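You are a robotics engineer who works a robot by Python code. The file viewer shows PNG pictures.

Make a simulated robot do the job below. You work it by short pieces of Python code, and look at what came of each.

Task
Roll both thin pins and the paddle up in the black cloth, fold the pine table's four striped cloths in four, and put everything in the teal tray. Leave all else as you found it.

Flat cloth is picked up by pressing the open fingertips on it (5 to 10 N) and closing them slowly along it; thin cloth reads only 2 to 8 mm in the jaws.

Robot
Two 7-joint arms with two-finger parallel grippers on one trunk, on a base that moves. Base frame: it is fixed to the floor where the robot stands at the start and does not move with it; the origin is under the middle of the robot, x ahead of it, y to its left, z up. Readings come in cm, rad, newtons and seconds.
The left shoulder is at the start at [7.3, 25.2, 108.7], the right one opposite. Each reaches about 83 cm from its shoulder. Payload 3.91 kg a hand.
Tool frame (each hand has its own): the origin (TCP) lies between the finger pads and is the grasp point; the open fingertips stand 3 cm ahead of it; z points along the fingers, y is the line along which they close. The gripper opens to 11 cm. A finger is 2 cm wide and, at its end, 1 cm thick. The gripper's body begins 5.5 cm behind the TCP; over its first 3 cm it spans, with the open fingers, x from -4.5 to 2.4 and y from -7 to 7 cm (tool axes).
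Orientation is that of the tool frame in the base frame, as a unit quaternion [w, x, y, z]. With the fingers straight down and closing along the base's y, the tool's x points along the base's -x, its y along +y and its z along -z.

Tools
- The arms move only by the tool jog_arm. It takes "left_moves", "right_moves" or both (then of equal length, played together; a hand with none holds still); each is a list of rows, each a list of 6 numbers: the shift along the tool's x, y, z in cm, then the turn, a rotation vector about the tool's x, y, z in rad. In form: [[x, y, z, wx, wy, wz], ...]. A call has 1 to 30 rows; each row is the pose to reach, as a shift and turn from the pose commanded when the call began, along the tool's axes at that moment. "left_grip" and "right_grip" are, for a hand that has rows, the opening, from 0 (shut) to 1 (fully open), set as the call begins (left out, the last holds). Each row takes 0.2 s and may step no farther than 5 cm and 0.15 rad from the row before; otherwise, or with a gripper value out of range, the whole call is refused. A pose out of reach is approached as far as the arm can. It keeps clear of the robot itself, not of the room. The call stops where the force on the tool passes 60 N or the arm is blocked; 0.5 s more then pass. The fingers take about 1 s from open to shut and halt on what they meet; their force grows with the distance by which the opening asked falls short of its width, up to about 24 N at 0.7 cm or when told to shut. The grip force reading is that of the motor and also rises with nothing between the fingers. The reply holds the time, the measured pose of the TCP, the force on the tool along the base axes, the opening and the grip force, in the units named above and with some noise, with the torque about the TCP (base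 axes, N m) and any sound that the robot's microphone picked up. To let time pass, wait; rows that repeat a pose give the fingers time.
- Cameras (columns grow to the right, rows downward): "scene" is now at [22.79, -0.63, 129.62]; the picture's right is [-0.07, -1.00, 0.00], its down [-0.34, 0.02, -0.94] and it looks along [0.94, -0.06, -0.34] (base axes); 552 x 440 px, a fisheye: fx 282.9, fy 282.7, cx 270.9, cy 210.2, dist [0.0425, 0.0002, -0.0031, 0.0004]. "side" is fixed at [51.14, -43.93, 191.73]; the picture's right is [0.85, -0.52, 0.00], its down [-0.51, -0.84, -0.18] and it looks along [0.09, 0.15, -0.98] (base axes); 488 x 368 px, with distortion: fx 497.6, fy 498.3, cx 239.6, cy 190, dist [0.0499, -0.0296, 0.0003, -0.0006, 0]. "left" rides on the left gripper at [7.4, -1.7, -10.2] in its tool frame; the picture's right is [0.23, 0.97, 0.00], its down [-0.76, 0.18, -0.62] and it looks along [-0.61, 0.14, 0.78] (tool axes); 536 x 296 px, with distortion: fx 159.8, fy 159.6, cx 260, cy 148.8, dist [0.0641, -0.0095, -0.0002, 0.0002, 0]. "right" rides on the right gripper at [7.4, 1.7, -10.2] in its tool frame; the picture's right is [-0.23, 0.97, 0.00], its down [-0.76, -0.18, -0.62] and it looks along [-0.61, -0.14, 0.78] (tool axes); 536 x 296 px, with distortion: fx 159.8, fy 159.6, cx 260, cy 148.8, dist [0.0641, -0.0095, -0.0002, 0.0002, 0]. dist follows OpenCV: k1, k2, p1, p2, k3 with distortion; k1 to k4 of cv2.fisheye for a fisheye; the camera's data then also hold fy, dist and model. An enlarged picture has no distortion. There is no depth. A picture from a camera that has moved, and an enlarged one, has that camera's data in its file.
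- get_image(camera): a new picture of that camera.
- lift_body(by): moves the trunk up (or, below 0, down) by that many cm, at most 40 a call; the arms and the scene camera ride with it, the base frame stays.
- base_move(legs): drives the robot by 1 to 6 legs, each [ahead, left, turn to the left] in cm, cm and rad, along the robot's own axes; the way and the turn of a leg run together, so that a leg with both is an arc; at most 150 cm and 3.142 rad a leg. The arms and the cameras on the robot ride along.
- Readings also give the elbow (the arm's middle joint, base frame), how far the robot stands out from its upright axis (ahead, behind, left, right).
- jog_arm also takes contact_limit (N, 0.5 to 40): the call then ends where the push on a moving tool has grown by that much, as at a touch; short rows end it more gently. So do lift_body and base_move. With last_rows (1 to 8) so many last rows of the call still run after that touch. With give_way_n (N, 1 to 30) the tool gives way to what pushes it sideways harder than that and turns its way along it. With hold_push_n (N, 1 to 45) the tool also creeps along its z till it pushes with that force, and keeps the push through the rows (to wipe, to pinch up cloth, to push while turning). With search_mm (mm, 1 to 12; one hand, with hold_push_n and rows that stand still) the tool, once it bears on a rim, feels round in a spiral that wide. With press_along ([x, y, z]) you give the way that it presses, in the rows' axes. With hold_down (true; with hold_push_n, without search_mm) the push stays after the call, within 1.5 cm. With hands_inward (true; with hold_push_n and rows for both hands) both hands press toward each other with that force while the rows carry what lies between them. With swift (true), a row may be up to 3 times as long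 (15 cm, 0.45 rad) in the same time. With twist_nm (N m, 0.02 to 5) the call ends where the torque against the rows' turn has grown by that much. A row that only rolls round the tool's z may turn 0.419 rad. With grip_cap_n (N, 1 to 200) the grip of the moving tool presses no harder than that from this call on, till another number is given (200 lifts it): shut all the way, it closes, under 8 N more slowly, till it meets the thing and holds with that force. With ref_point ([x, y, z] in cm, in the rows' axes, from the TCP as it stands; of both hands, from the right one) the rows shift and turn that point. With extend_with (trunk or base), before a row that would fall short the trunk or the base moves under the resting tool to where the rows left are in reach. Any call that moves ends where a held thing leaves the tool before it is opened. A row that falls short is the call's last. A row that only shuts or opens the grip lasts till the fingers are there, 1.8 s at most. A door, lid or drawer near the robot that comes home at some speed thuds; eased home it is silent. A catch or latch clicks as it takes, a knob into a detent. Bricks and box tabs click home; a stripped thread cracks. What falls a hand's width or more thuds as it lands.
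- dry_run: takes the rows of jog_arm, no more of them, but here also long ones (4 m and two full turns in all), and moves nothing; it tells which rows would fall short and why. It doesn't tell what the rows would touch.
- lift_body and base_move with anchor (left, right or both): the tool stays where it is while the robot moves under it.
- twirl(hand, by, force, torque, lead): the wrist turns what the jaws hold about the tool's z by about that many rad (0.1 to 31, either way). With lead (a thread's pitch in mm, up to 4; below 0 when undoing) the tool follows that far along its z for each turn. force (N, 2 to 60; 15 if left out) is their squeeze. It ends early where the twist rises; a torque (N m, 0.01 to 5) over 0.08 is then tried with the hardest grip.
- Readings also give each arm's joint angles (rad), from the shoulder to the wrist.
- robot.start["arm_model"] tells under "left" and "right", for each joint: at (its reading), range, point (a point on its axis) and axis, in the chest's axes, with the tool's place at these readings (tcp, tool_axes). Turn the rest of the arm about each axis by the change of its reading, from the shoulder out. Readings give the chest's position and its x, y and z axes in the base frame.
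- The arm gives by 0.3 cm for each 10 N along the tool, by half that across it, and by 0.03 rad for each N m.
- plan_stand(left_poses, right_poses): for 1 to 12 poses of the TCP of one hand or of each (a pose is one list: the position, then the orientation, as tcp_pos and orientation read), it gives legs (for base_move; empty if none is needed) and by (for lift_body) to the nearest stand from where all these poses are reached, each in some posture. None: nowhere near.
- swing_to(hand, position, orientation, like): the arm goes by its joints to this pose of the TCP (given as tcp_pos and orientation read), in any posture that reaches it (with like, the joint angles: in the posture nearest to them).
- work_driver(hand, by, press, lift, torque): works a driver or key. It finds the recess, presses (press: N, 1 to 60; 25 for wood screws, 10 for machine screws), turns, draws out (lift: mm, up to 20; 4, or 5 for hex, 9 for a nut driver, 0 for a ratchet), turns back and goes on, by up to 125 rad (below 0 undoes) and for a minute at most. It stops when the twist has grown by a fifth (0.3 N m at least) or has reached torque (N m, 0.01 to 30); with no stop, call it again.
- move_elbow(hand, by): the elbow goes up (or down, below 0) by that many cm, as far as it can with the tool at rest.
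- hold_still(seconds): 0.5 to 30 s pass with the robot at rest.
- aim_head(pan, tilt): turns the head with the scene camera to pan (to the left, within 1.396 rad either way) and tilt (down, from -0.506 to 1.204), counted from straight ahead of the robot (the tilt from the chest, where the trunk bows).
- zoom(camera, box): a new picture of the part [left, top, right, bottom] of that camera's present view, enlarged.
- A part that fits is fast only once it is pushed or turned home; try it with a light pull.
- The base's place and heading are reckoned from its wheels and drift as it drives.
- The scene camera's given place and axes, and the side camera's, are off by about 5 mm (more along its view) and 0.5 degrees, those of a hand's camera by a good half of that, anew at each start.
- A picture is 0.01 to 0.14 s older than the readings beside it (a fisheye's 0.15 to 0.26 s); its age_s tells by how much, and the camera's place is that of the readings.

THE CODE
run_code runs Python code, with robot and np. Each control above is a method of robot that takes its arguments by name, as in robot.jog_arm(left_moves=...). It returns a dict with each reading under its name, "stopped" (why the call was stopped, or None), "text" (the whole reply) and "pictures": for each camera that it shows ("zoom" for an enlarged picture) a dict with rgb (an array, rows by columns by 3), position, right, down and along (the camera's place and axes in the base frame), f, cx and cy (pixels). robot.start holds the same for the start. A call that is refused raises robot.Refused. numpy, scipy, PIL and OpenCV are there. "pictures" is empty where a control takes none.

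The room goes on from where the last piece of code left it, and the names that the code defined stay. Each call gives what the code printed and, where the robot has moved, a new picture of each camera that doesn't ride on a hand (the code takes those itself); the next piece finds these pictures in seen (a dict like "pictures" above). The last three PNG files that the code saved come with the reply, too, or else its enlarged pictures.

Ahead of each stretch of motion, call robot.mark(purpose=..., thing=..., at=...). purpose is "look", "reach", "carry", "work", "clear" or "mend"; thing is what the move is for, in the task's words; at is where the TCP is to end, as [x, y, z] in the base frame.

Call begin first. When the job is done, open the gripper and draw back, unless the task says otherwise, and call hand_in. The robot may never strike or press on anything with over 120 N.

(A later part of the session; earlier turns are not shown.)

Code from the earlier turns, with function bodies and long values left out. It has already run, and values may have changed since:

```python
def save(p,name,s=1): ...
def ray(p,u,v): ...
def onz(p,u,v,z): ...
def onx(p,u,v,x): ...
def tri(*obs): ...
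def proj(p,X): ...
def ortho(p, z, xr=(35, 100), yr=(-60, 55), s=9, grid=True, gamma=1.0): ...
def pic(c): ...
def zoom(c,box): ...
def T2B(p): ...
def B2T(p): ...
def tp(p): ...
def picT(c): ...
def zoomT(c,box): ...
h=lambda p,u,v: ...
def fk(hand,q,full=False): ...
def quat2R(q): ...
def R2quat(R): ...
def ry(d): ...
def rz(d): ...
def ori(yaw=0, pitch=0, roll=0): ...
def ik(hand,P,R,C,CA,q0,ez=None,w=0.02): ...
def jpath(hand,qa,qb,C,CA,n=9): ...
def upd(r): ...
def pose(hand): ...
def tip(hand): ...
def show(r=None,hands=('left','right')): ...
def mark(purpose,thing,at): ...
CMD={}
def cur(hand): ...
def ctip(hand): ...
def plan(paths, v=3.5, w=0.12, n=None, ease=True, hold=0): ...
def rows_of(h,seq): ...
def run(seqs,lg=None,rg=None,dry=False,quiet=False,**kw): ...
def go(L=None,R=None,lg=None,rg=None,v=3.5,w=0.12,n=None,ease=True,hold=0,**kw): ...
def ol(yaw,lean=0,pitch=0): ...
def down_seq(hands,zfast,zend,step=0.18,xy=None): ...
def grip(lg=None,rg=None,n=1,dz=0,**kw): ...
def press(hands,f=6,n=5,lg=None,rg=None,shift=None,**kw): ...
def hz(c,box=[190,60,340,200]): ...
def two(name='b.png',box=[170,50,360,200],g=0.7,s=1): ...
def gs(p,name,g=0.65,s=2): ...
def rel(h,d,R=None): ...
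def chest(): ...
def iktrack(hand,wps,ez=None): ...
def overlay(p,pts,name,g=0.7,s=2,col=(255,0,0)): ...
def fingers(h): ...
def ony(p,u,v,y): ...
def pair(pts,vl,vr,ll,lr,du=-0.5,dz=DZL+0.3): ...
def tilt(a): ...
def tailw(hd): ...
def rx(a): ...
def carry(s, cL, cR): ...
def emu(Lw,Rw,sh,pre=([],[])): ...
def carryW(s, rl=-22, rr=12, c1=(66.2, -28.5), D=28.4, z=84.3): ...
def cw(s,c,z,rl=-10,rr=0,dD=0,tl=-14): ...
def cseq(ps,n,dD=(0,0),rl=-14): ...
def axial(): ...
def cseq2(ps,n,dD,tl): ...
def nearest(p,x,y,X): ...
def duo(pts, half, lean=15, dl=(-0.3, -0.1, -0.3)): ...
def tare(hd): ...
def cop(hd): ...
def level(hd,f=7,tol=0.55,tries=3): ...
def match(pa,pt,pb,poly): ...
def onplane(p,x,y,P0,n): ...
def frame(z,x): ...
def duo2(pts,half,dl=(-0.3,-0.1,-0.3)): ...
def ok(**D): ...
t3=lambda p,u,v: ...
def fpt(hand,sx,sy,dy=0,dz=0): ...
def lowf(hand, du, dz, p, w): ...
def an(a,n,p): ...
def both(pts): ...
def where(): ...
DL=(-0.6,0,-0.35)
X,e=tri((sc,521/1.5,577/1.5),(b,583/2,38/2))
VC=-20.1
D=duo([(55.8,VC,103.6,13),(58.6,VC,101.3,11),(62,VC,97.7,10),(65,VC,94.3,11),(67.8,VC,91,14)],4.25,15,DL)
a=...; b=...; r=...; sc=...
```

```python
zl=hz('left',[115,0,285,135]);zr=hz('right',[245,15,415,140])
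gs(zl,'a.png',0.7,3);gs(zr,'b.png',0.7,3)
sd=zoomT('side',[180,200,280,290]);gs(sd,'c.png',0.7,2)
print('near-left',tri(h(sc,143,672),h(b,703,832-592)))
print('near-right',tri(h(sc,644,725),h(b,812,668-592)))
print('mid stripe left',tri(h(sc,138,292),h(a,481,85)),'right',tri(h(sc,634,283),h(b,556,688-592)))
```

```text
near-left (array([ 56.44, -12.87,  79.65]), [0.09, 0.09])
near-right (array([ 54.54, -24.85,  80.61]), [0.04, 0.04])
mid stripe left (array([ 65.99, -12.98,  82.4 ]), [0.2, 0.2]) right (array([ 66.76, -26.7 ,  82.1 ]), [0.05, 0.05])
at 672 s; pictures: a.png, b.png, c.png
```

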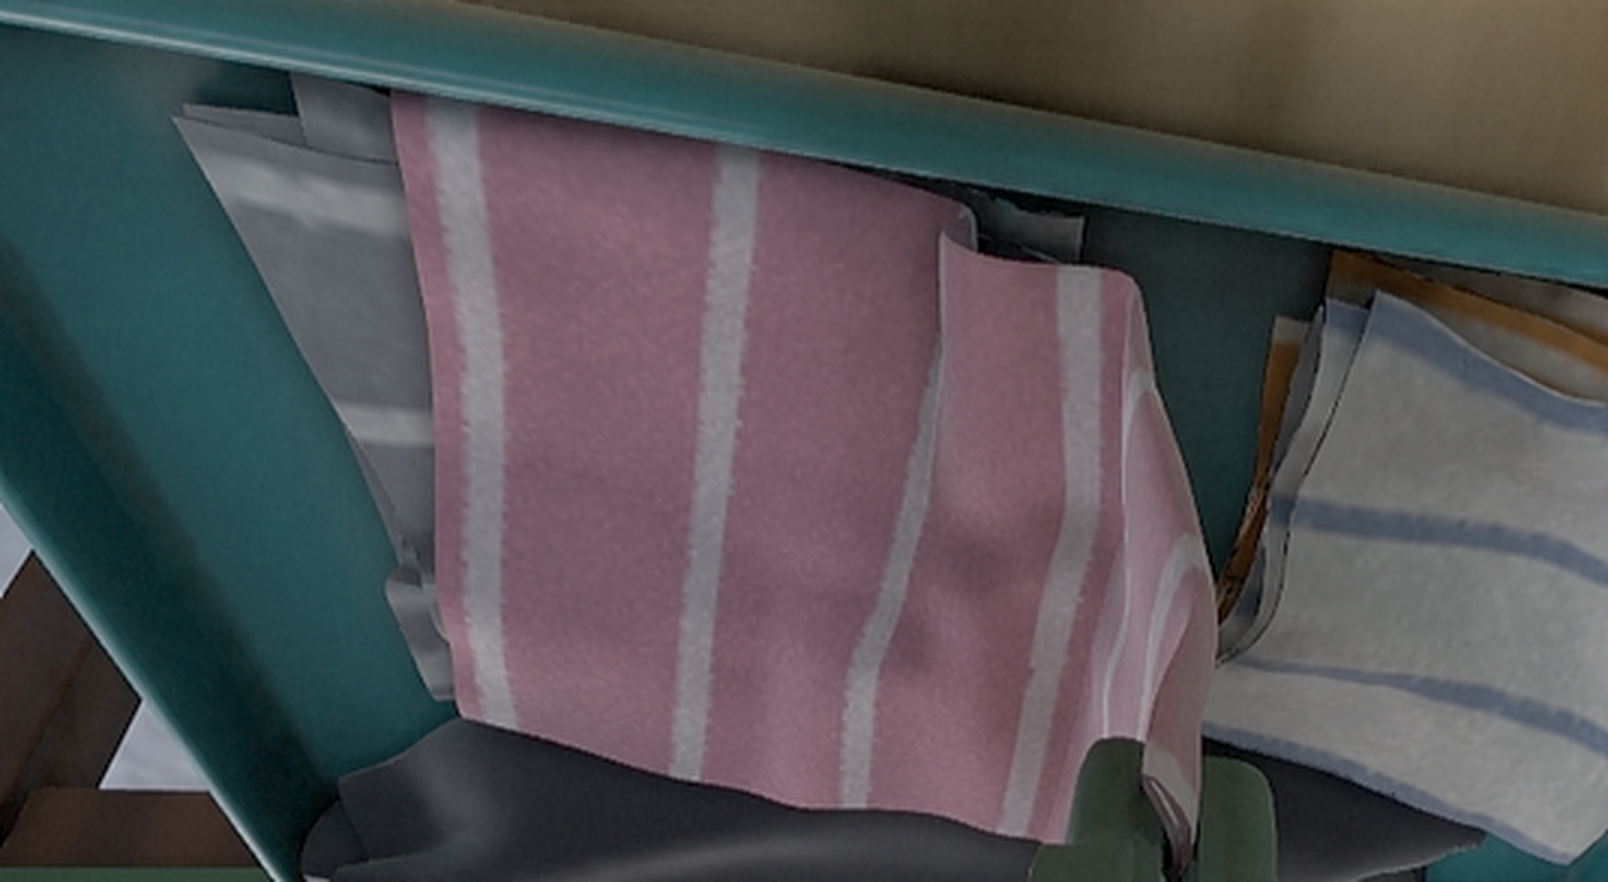

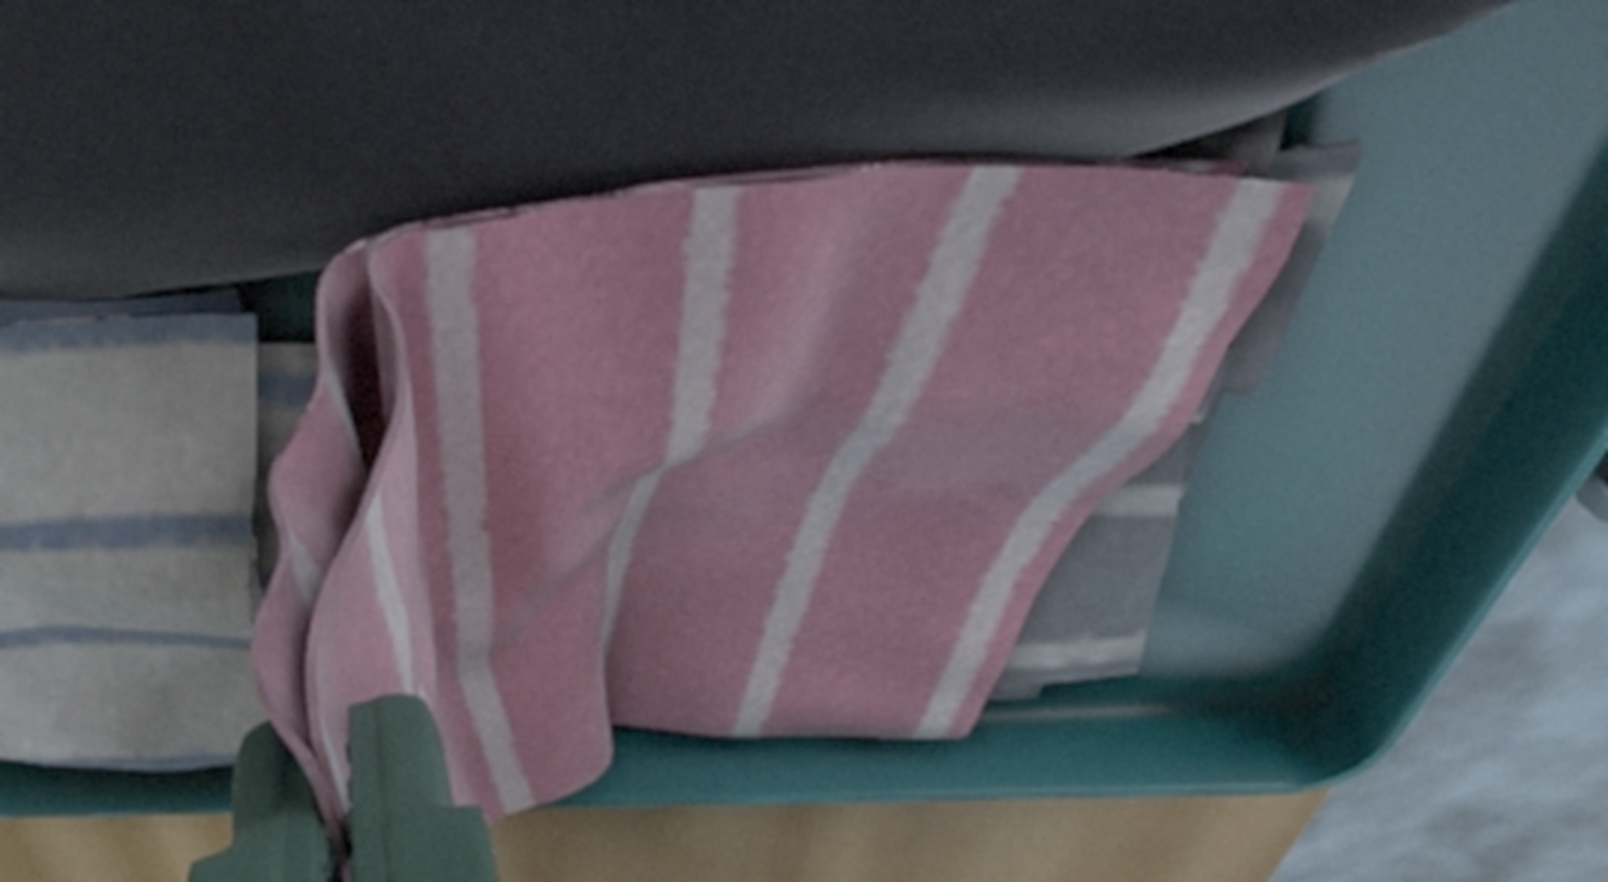

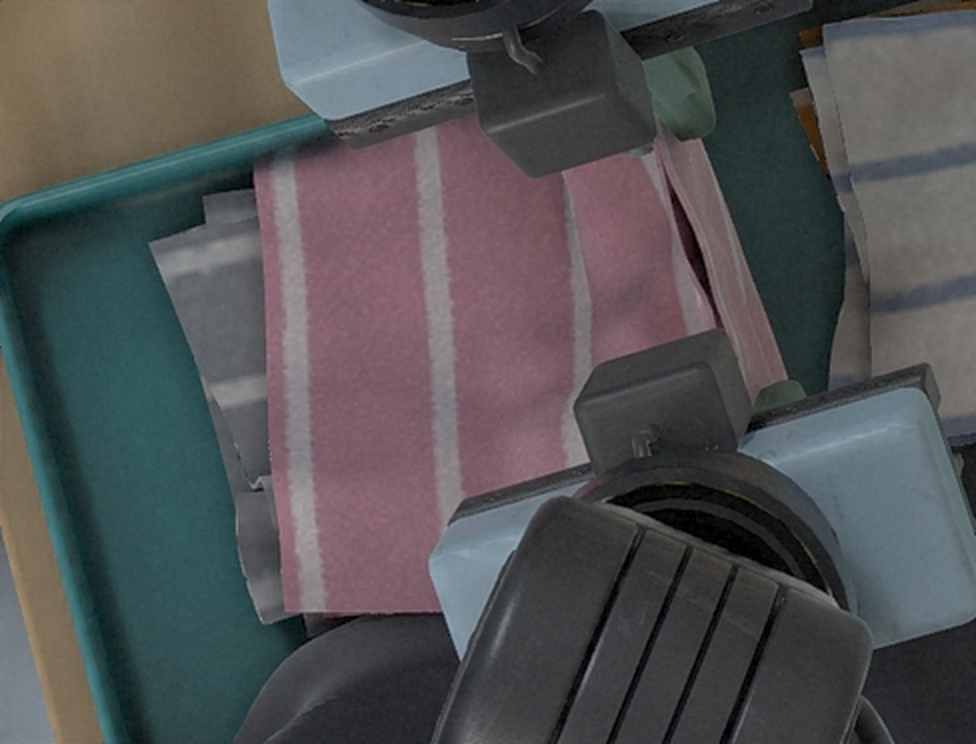

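```python
D=dict(L=[([71.6,-15.9,90.4],ol(-90,15,25))],R=[([71.8,-24.4,90.8],ol(90,15,25))])
mark('work','pink striped cloth',[71.8,VC,90.8])
r=go(**D,v=1.2,dry=True)
if 'every row is in reach' in r['text']:
    r=go(**D,v=1.2)
    sc=zoomT('scene',[280,200,400,320]);gs(sc,'a.png',0.7,2)
    a=picT('left');b=picT('right')
    save((255*(np.vstack([a['rgb'],b['rgb']])/255.)**0.7).astype(np.uint8),'b.png',2)
    sd=zoomT('side',[180,200,280,290]);gs(sd,'c.png',0.7,2)
```

```text
every row is in reach
t 673.3 stopped: None
left tip [ 71.61 -15.92  90.45] z [ 0.41 -0.26 -0.87] y [ 0.91 -0.    0.42] F [-0.2 -0.9  0.6] w 0.27 g 24.0 el [ 49.  17. 107.] q [ 1.73  0.07 -1.37  1.32  0.96 -1.26 -0.41]
right tip [ 71.77 -24.39  90.77] z [ 0.41  0.26 -0.88] y [-0.91 -0.   -0.42] F [ 1.1  0.5 -0.8] w 0.27 g 24.1 el [ 42. -52. 105.] q [ 1.56  0.7  -1.13  1.7   1.09 -1.28 -0.72]
>> ["left joints allow a turn about the tool's z of: [2.793, -3.84]", "right joints allow a turn about the tool's z of: [4.712, -2.443]"]
at 673 s; pictures: scene, side, a.png, b.png, c.png
```

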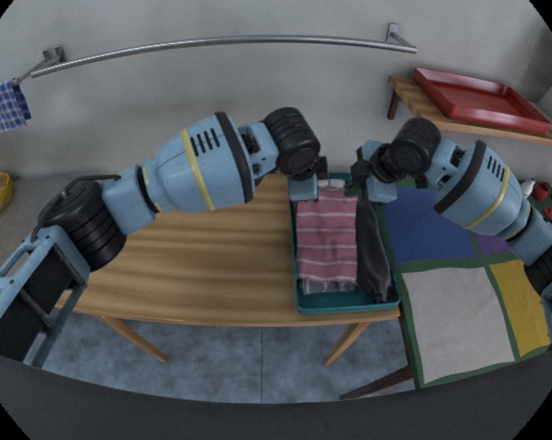

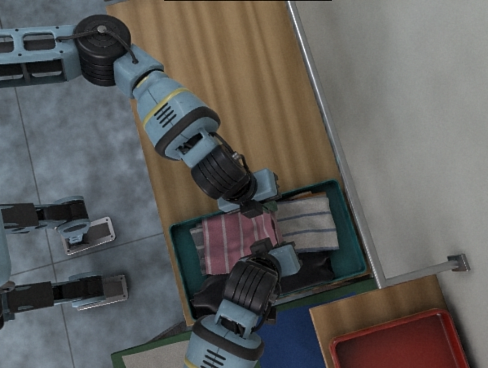

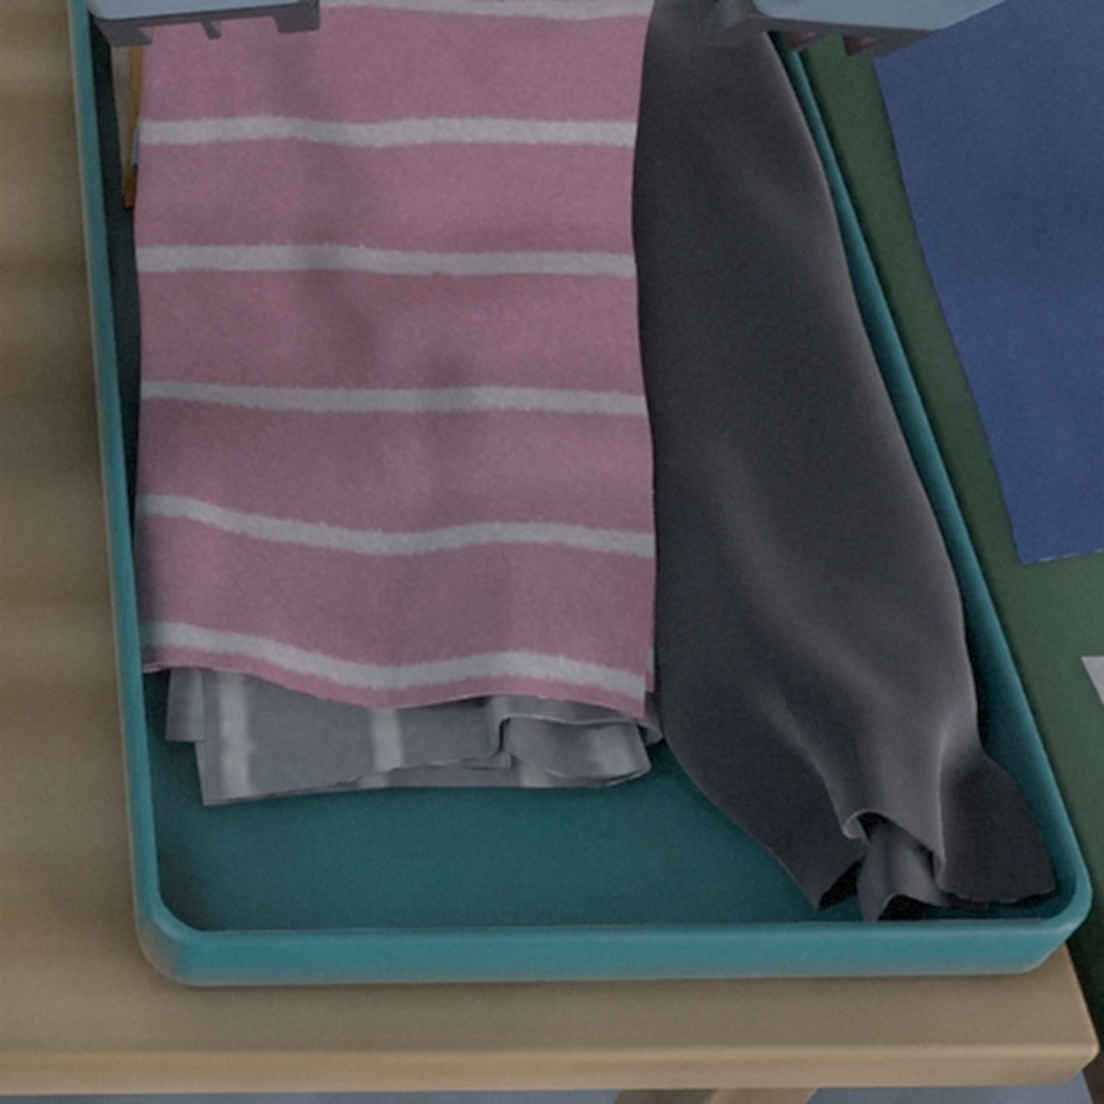

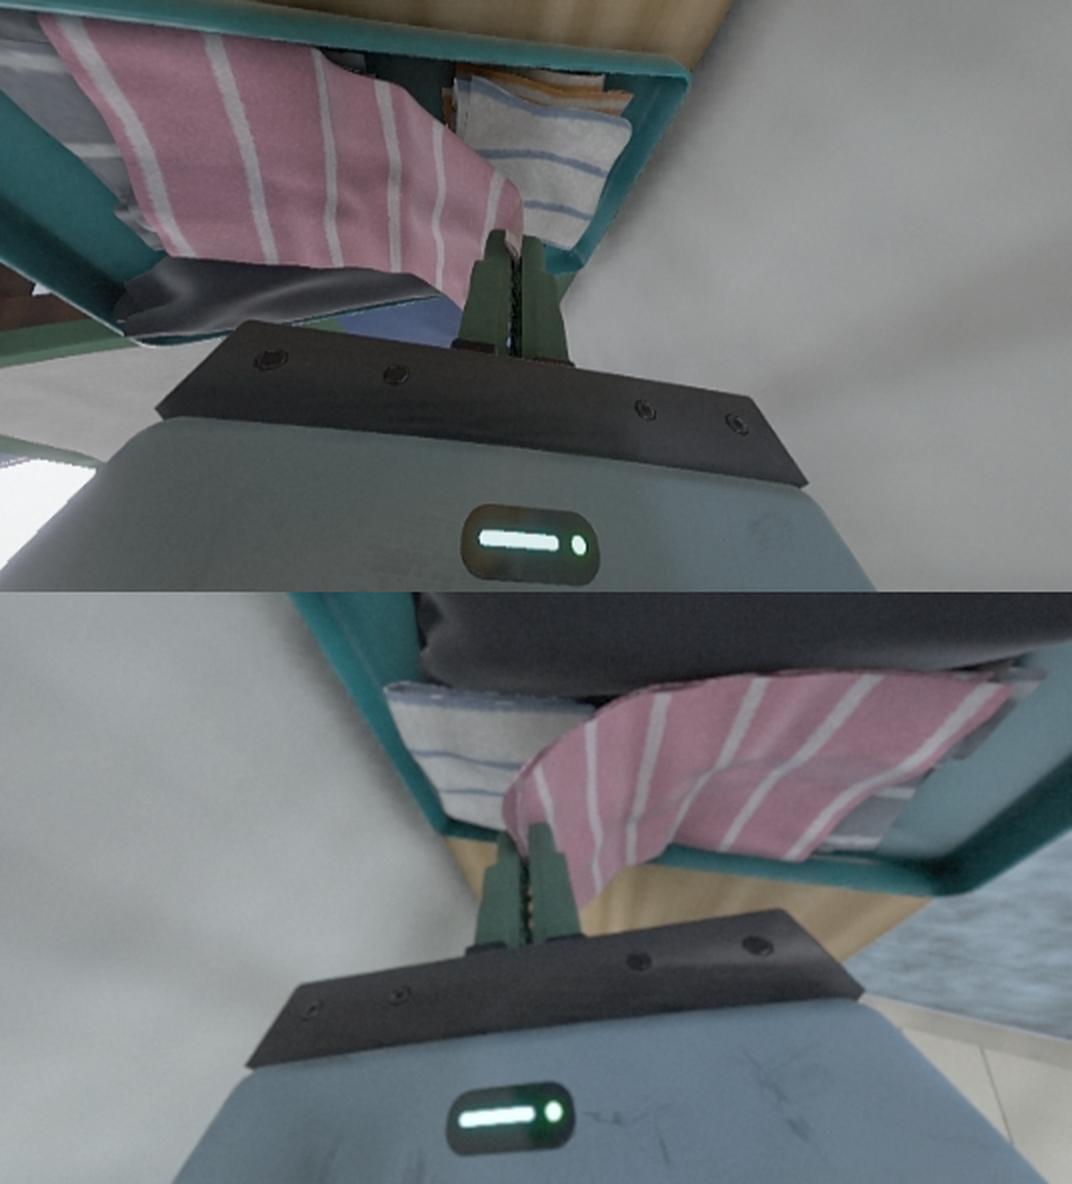

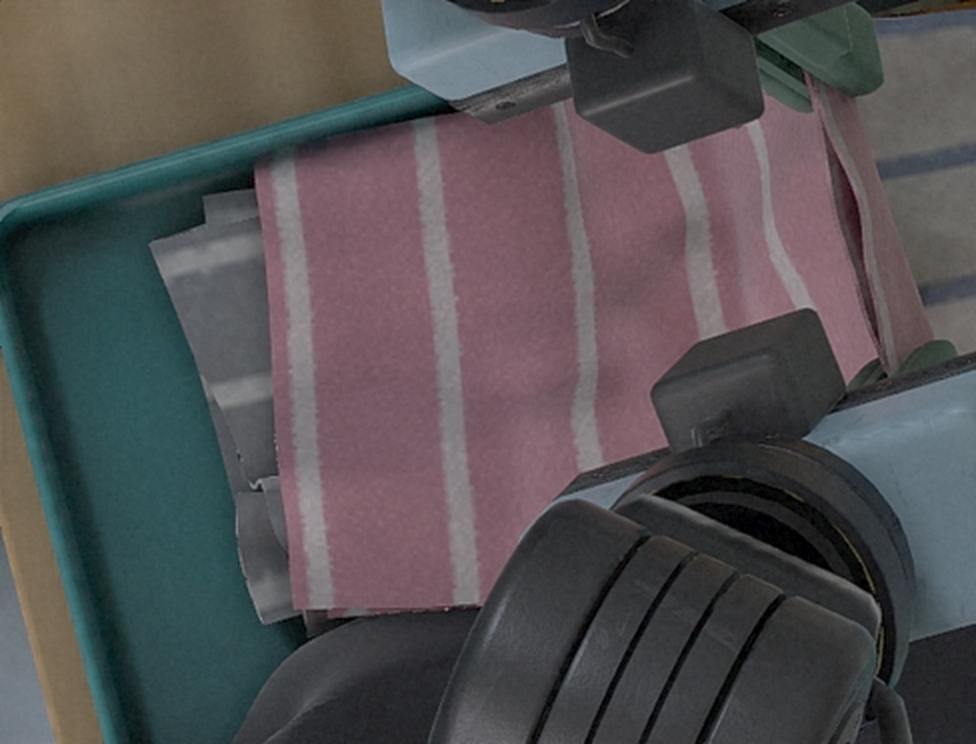

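```python
def sk(u,vc,z,p,a,dzr=0.35):
    Q=rz(a);d=Q@np.array([0,4.22,0])
    return (np.array([u-0.3,vc,z])+d,Q@ol(-90,15,p)),(np.array([u+0.1,vc,z+dzr])-d,Q@ol(90,15,p))
W=[sk(70.6,-20.3,87.8,27,-4),sk(66.6,-20.2,88.0,32,-6),sk(62.7,-20.0,86.7,40,-6,0.6),sk(59.7,-19.7,84.2,47,-6,0.9),sk(57.85,-19.6,81.6,50,-6,1.3)]
D=dict(L=[x[0] for x in W],R=[x[1] for x in W])
print(D['L'][-1][0],D['R'][-1][0])
mark('work','pink striped cloth',[57.8,-19.6,82.2])
r=go(**D,v=1.7,dry=True)
if 'every row is in reach' in r['text']:
    r=go(**D,v=1.7)
    sc=zoomT('scene',[280,200,400,320]);gs(sc,'a.png',0.7,2)
    zl=hz('left',[170,30,360,190]);zr=hz('right',[170,30,360,190])
    save((255*(np.vstack([zl['rgb'],zr['rgb']])/255.)**0.7).astype(np.uint8),'b.png',2)
    sd=zoomT('side',[180,200,280,290]);gs(sd,'c.png',0.7,2)
```

```text
[ 57.99 -15.4   81.6 ] [ 57.51 -23.8   82.9 ]
every row is in reach
t 676.4 stopped: None
left tip [ 57.99 -15.44  81.59] z [ 0.71 -0.33 -0.62] y [ 0.64 -0.07  0.77] F [-0.1 -1.3  1. ] w 0.27 g 24.0 el [44. 23. 98.] q [ 1.44  0.24 -1.68  1.91  0.09 -1.31  0.04]
right tip [ 57.43 -23.82  82.91] z [ 0.76  0.18 -0.62] y [-0.64  0.07 -0.77] F [ 1.5 -0.  -0.9] w 0.27 g 23.7 el [ 31. -57.  98.] q [ 1.09  0.9  -1.3   2.32  0.01 -1.22 -0.1 ]
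>> ["left joints allow a turn about the tool's z of: [2.618, -2.967]", "right joints allow a turn about the tool's z of: [4.014, -3.84]"]
at 676 s; pictures: scene, side, a.png, b.png, c.png
```

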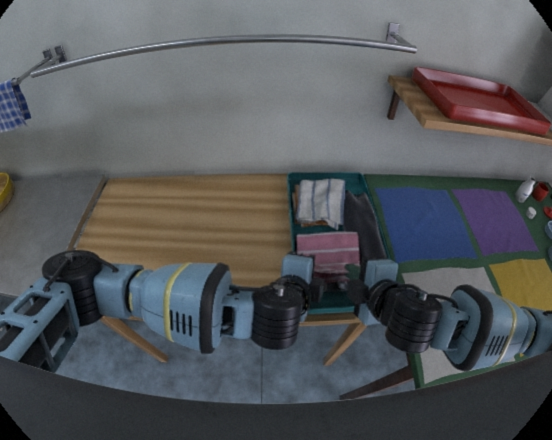

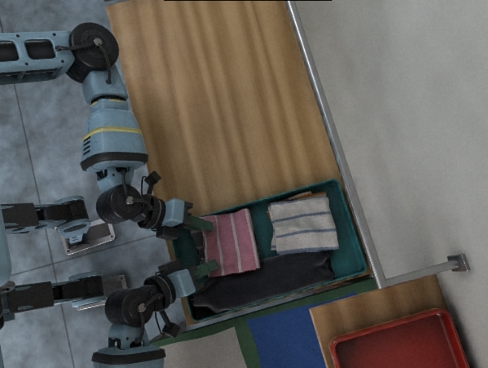

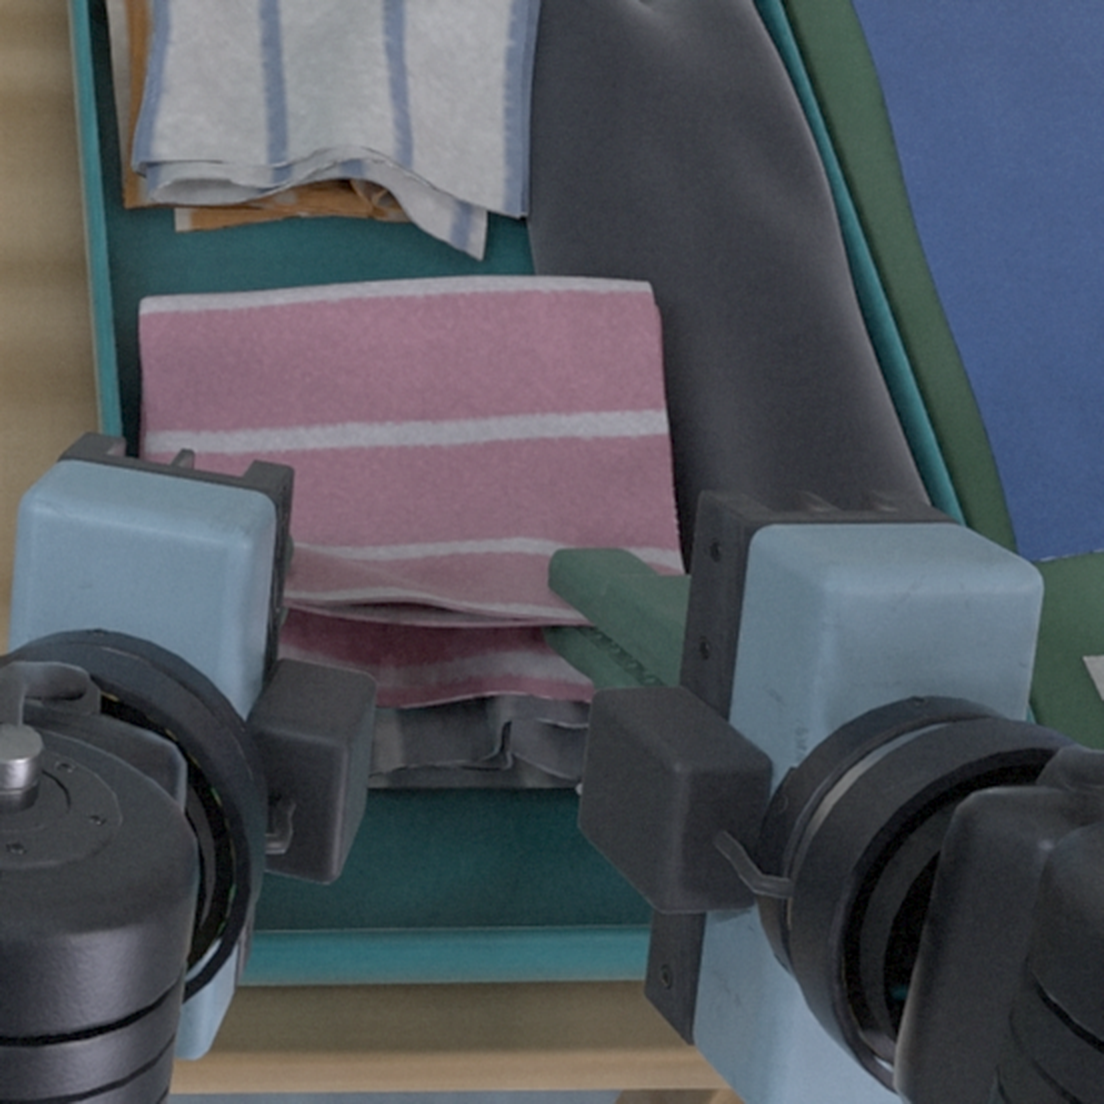

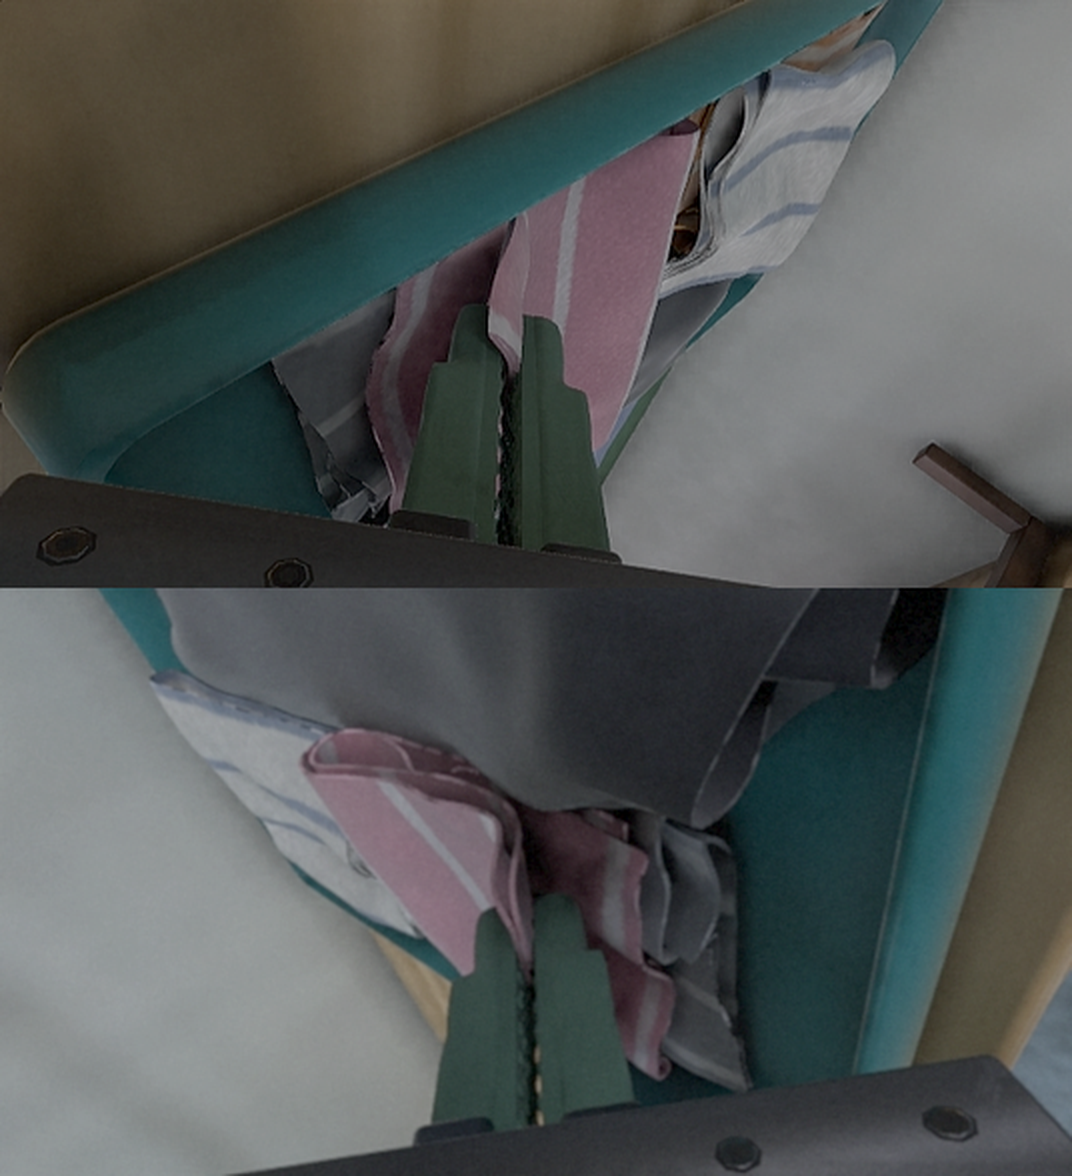

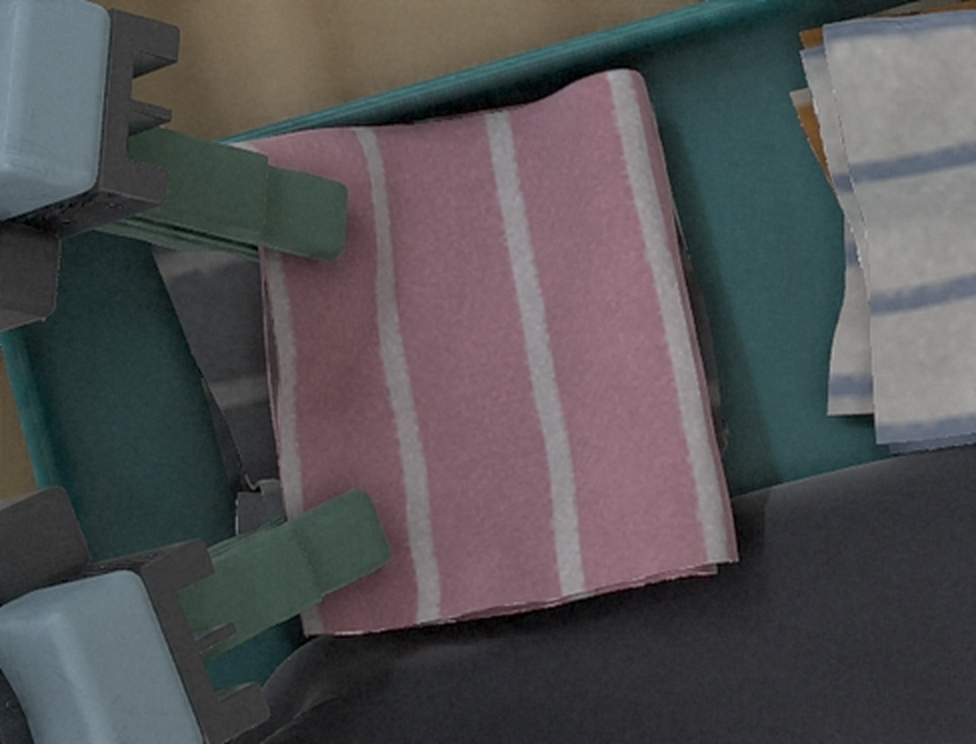

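```python
W=[sk(54.6,-19.3,83.6,50,-6,1.3),sk(52.6,-19.1,86.2,43,-6,1.0)]
D=dict(L=[x[0] for x in W],R=[x[1] for x in W])
r=go(**D,v=2.2,dry=True)
if 'every row is in reach' in r['text']:
    mark('clear','pink striped cloth',[52.6,-19.1,86.7])
    r=grip(1.4,1.4,grip_cap_n=200)
    r=go(**D,v=2.2)
    sc=zoomT('scene',[280,200,400,320]);gs(sc,'a.png',0.7,2)
    zl=hz('left',[170,20,360,180]);zr=hz('right',[170,20,360,180])
    save((255*(np.vstack([zl['rgb'],zr['rgb']])/255.)**0.7).astype(np.uint8),'b.png',2)
    sd=zoomT('side',[180,200,280,290]);gs(sd,'c.png',0.7,2)
```

```text
right hand would fall short: row 5 (row 5: joint 4 at its end (1 is at the shoulder); short by 0.9 cm and 0.035 rad; the last pose is in reach with the trunk moved by 5.0 cm; with extend_with the robot looks for a place from which the rows are in reach)
at 676 s; pictures: scene, side
```

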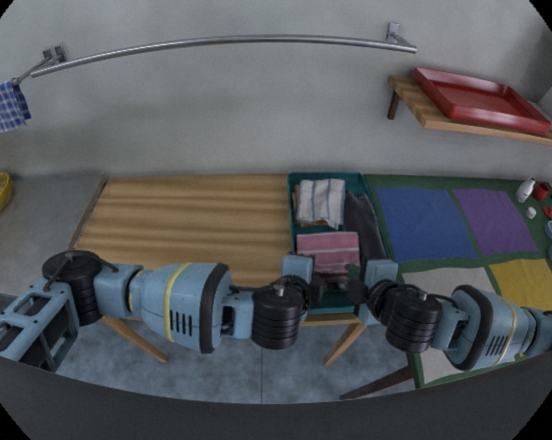

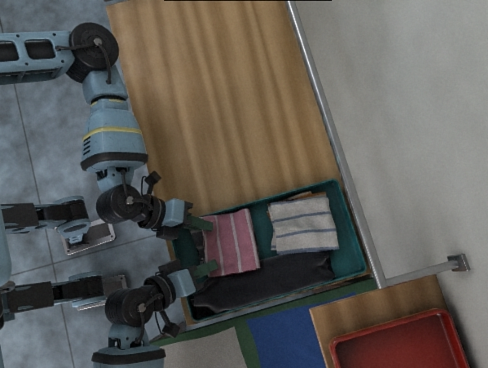

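```python
W=[sk(55.0,-19.3,83.1,51,-6,1.2),sk(53.2,-19.1,84.2,52,-6,0.9)]
D=dict(L=[x[0] for x in W],R=[x[1] for x in W])
r=go(**D,v=2.2,dry=True)
if 'every row is in reach' in r['text']:
    mark('clear','pink striped cloth',[53.2,-19.1,84.6])
    r=grip(1.4,1.4,grip_cap_n=200)
    r=go(**D,v=2.2)
    sc=zoomT('scene',[280,200,400,320]);gs(sc,'a.png',0.7,2)
    zl=hz('left',[170,20,360,180]);zr=hz('right',[170,20,360,180])
    save((255*(np.vstack([zl['rgb'],zr['rgb']])/255.)**0.7).astype(np.uint8),'b.png',2)
    sd=zoomT('side',[180,200,280,290]);gs(sd,'c.png',0.7,2)
```

```text
every row is in reach
t 677.0 stopped: None
left tip [ 58.02 -15.44  81.59] z [ 0.71 -0.33 -0.62] y [ 0.64 -0.07  0.77] F [-0.1 -1.3  1. ] w 1.38 g 0.1 el [44. 23. 98.] q [ 1.44  0.24 -1.67  1.91  0.09 -1.31  0.04]
right tip [ 57.44 -23.83  82.93] z [ 0.76  0.18 -0.62] y [-0.64  0.07 -0.77] F [ 1.2  0.3 -1. ] w 1.38 g 0.1 el [ 31. -57.  98.] q [ 1.09  0.91 -1.3   2.32  0.01 -1.22 -0.1 ]
>> ["left joints allow a turn about the tool's z of: [2.618, -2.967]", "right joints allow a turn about the tool's z of: [4.014, -3.84]"]
t 678.4 stopped: None
left tip [ 53.38 -14.9   84.21] z [ 0.73 -0.34 -0.6 ] y [ 0.61 -0.07  0.79] F [-0.  -1.4  0.9] w 1.38 g 0.0 el [44. 23. 98.] q [ 1.43  0.24 -1.7   2.08  0.03 -1.48  0.07]
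right tip [ 52.86 -23.31  85.17] z [ 0.78  0.18 -0.6 ] y [-0.61  0.06 -0.79] F [ 1.1  0.4 -1. ] w 1.38 g 0.1 el [ 30. -58.  98.] q [ 1.03  0.92 -1.32  2.48 -0.1  -1.36 -0.08]
>> ["left joints allow a turn about the tool's z of: [2.618, -2.967]", "right joints allow a turn about the tool's z of: [4.014, -3.84]"]
at 678 s; pictures: scene, side, a.png, b.png, c.png
```

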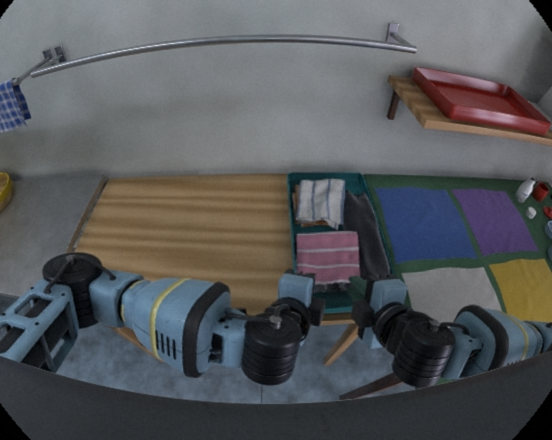

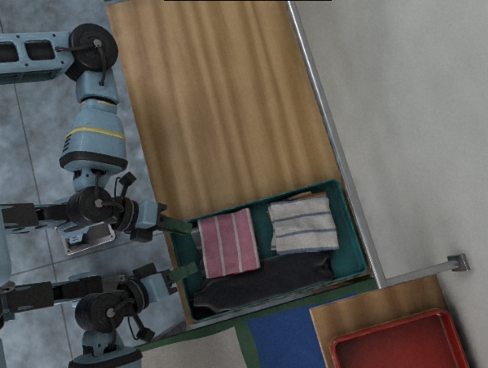

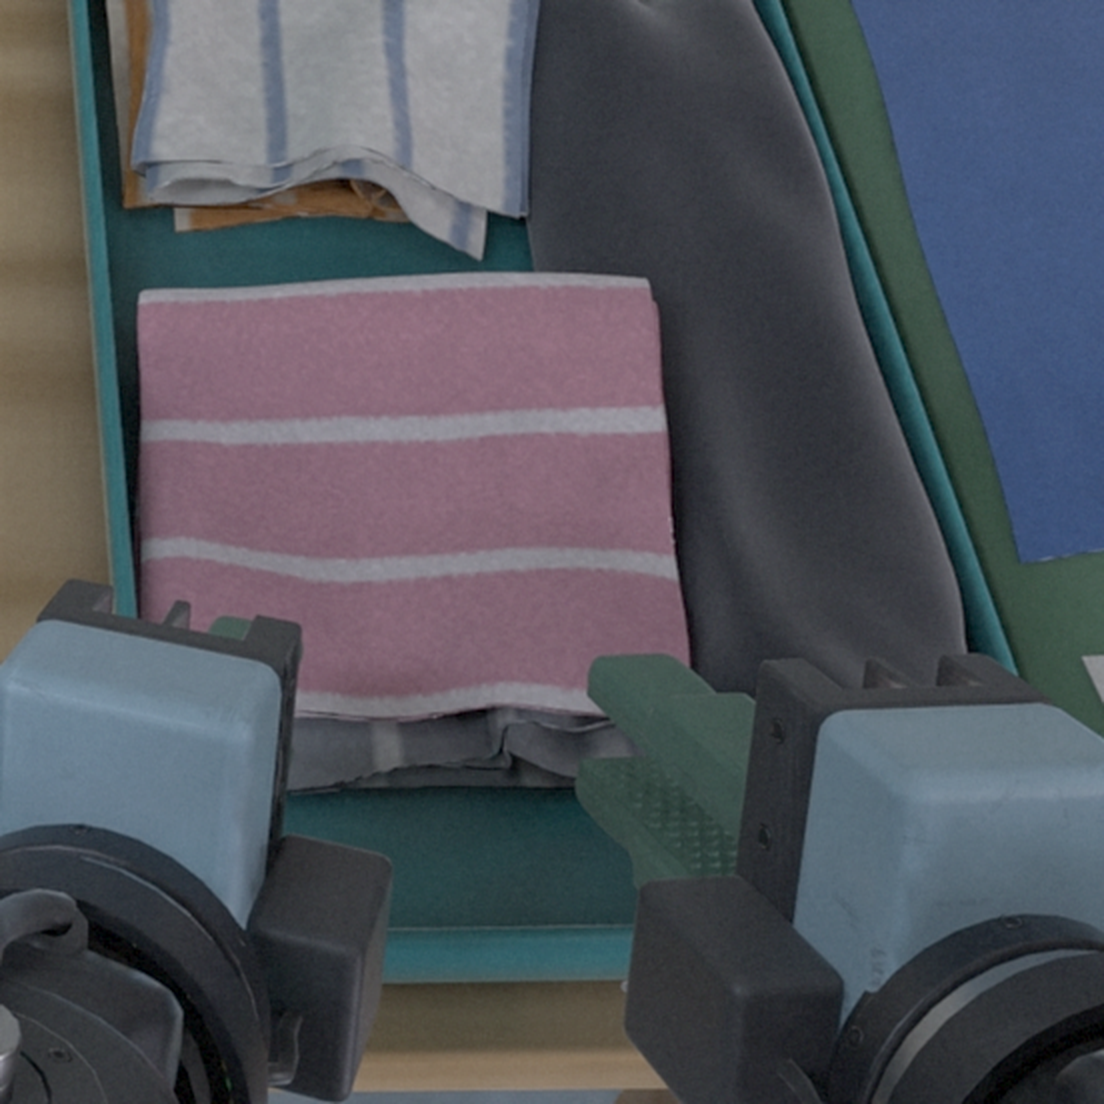

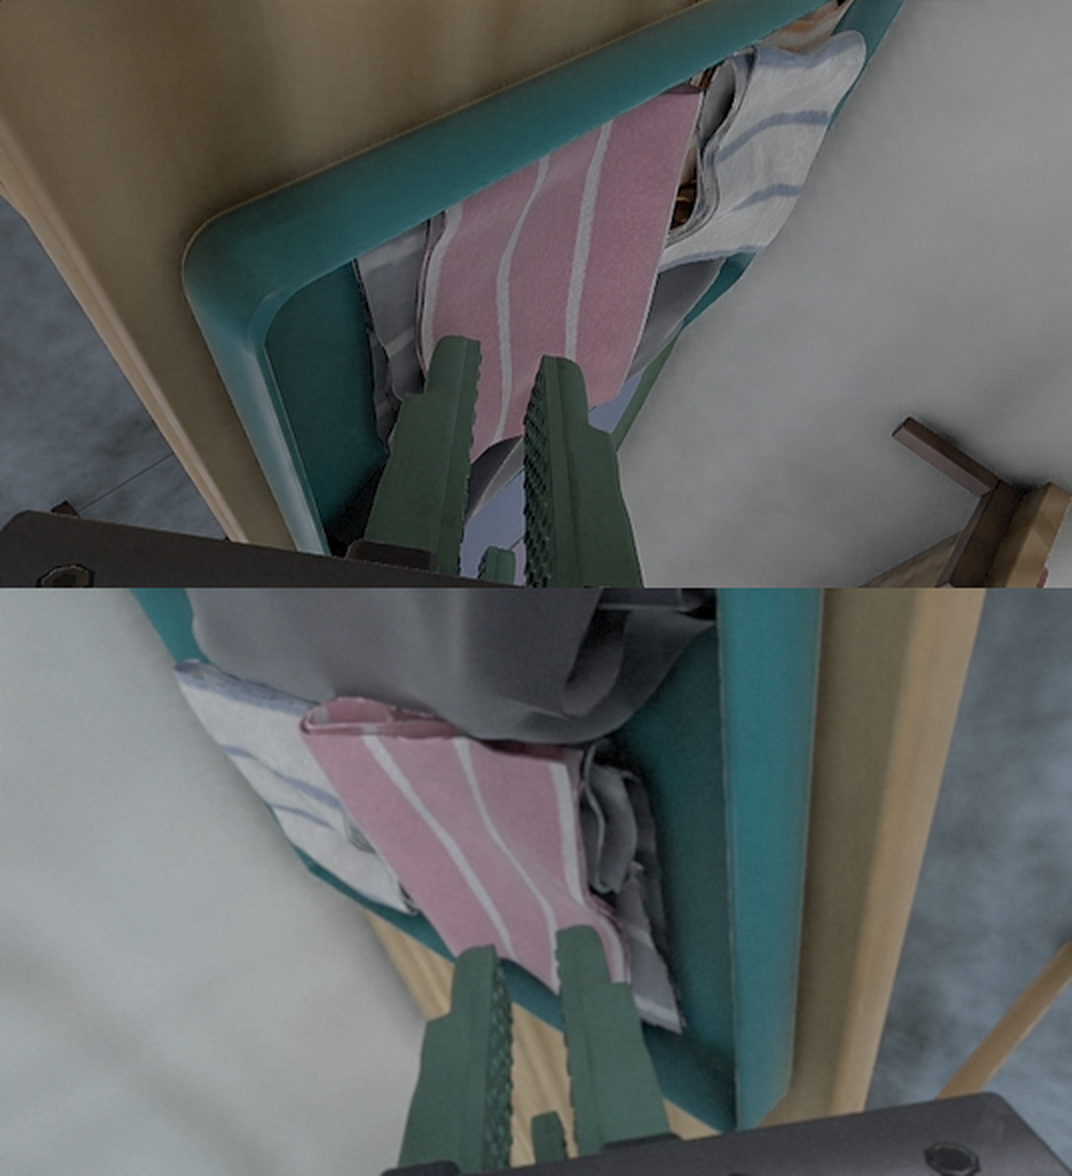

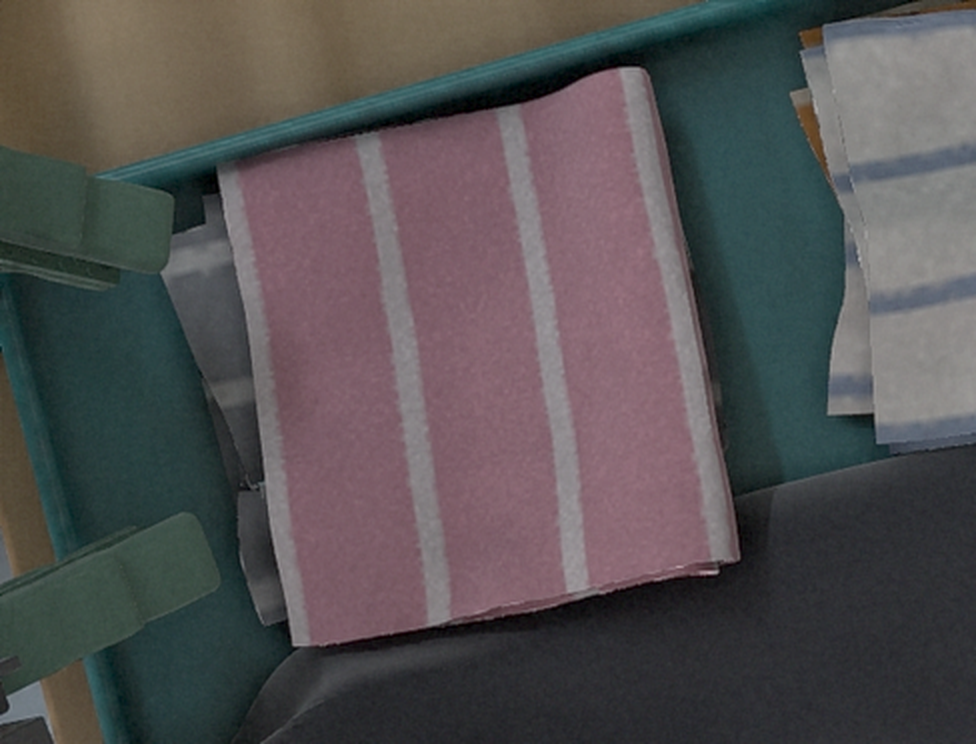

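```python
A=dict(L=[([52.5,-12,88.5],ol(-90,13,36))],R=[([53.6,-24,89],ol(90,12,32))])
Bq=dict(L=[([47,-3,95],ol(-90,8,18)),([42,8,98],ol(-90,4,8))],R=[([50,-24.5,95],ol(90,6,10)),([44,-25,98],ol(90,2,-5))])
t=emu(A['L']+Bq['L'],A['R']+Bq['R'],(0,0));print(t)
if 'every row is in reach' in t:
    mark('clear','teal tray',[43,-8.5,98])
    r=go(**A,lg=4,rg=4,ease=False)
    r=go(**Bq,lg=11,rg=11)
    sd=zoomT('side',[155,165,385,340]);gs(sd,'a.png',0.7,2.5)
    sc=zoomT('scene',[275,160,410,320]);gs(sc,'b.png',0.7,2)
```

```text
left hand would fall short: row 3 (row 3: joint 4 at its end (1 is at the shoulder); short by 3.2 cm and 0.035 rad; the last pose is in reach with the trunk moved by 5.0 cm; with extend_with the robot looks for a place from which the rows are in reach)
at 678 s; pictures: scene, side
```

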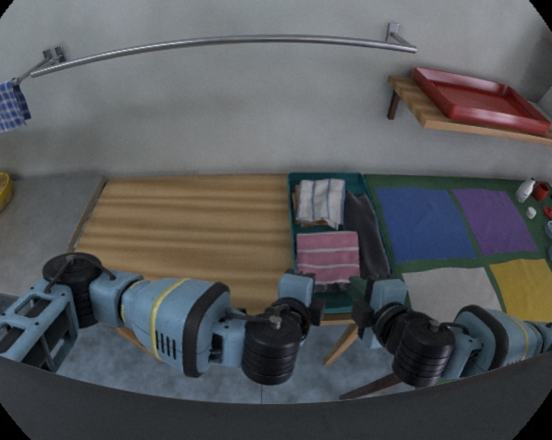

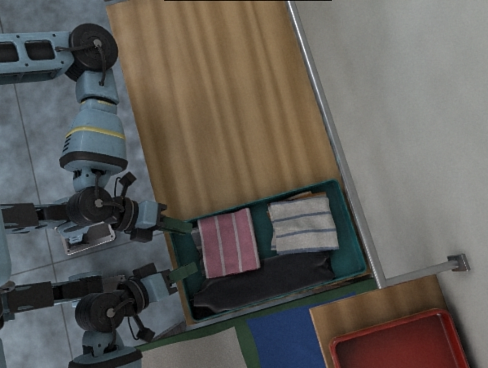

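```python
Bq=dict(L=[([49,-4,94.5],ol(-90,8,16)),([45,4,98],ol(-90,2,-3))],R=[([50,-24.5,95],ol(90,6,10)),([44,-25,98],ol(90,2,-5))])
t=emu(A['L']+Bq['L'],A['R']+Bq['R'],(0,0));print(t)
if 'every row is in reach' in t:
    mark('clear','teal tray',[44.5,-10.5,98])
    r=go(**A,lg=4,rg=4,ease=False)
    r=go(**Bq,lg=11,rg=11)
    sd=zoomT('side',[155,165,385,340]);gs(sd,'a.png',0.7,2.5)
    sc=zoomT('scene',[275,160,410,320]);gs(sc,'b.png',0.7,2)
```

```text
every row is in reach
t 679.5 stopped: None
left tip [ 52.48 -11.98  88.48] z [ 0.57 -0.23 -0.79] y [ 0.81 -0.    0.58] F [-0.1 -1.2  0.6] w 3.97 g 0.1 el [ 45.  23. 100.] q [ 1.49  0.24 -1.47  2.16  0.47 -1.69  0.06]
right tip [ 53.61 -24.01  89.04] z [ 0.51  0.21 -0.83] y [-0.85 -0.   -0.53] F [ 0.8  0.3 -1. ] w 3.97 g 0.0 el [ 34. -58. 103.] q [ 1.32  0.95 -1.17  2.45  0.69 -1.42 -0.25]
>> ["left joints allow a turn about the tool's z of: [3.84, -2.793]", "right joints allow a turn about the tool's z of: [4.538, -3.491]"]
t 681.6 stopped: None
left tip [45.02  4.02 97.98] z [-0.05 -0.04 -1.  ] y [ 1.   -0.   -0.05] F [-0.3 -0.2  0.4] w 10.94 g 0.0 el [ 45.  35. 113.] q [ 1.86  0.62 -1.28  2.26  1.67 -1.76  0.06]
right tip [ 43.95 -25.02  98.02] z [-0.08  0.04 -1.  ] y [-1.   -0.    0.08] F [ 0.8  0.6 -0.3] w 11.01 g 0.1 el [ 41. -55. 112.] q [ 1.8   0.83 -1.2   2.35  1.72 -1.8  -0.04]
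>> ["left joints allow a turn about the tool's z of: [2.967, -2.967]", "right joints allow a turn about the tool's z of: [2.967, -2.967]"]
at 682 s; pictures: scene, side, a.png, b.png
```

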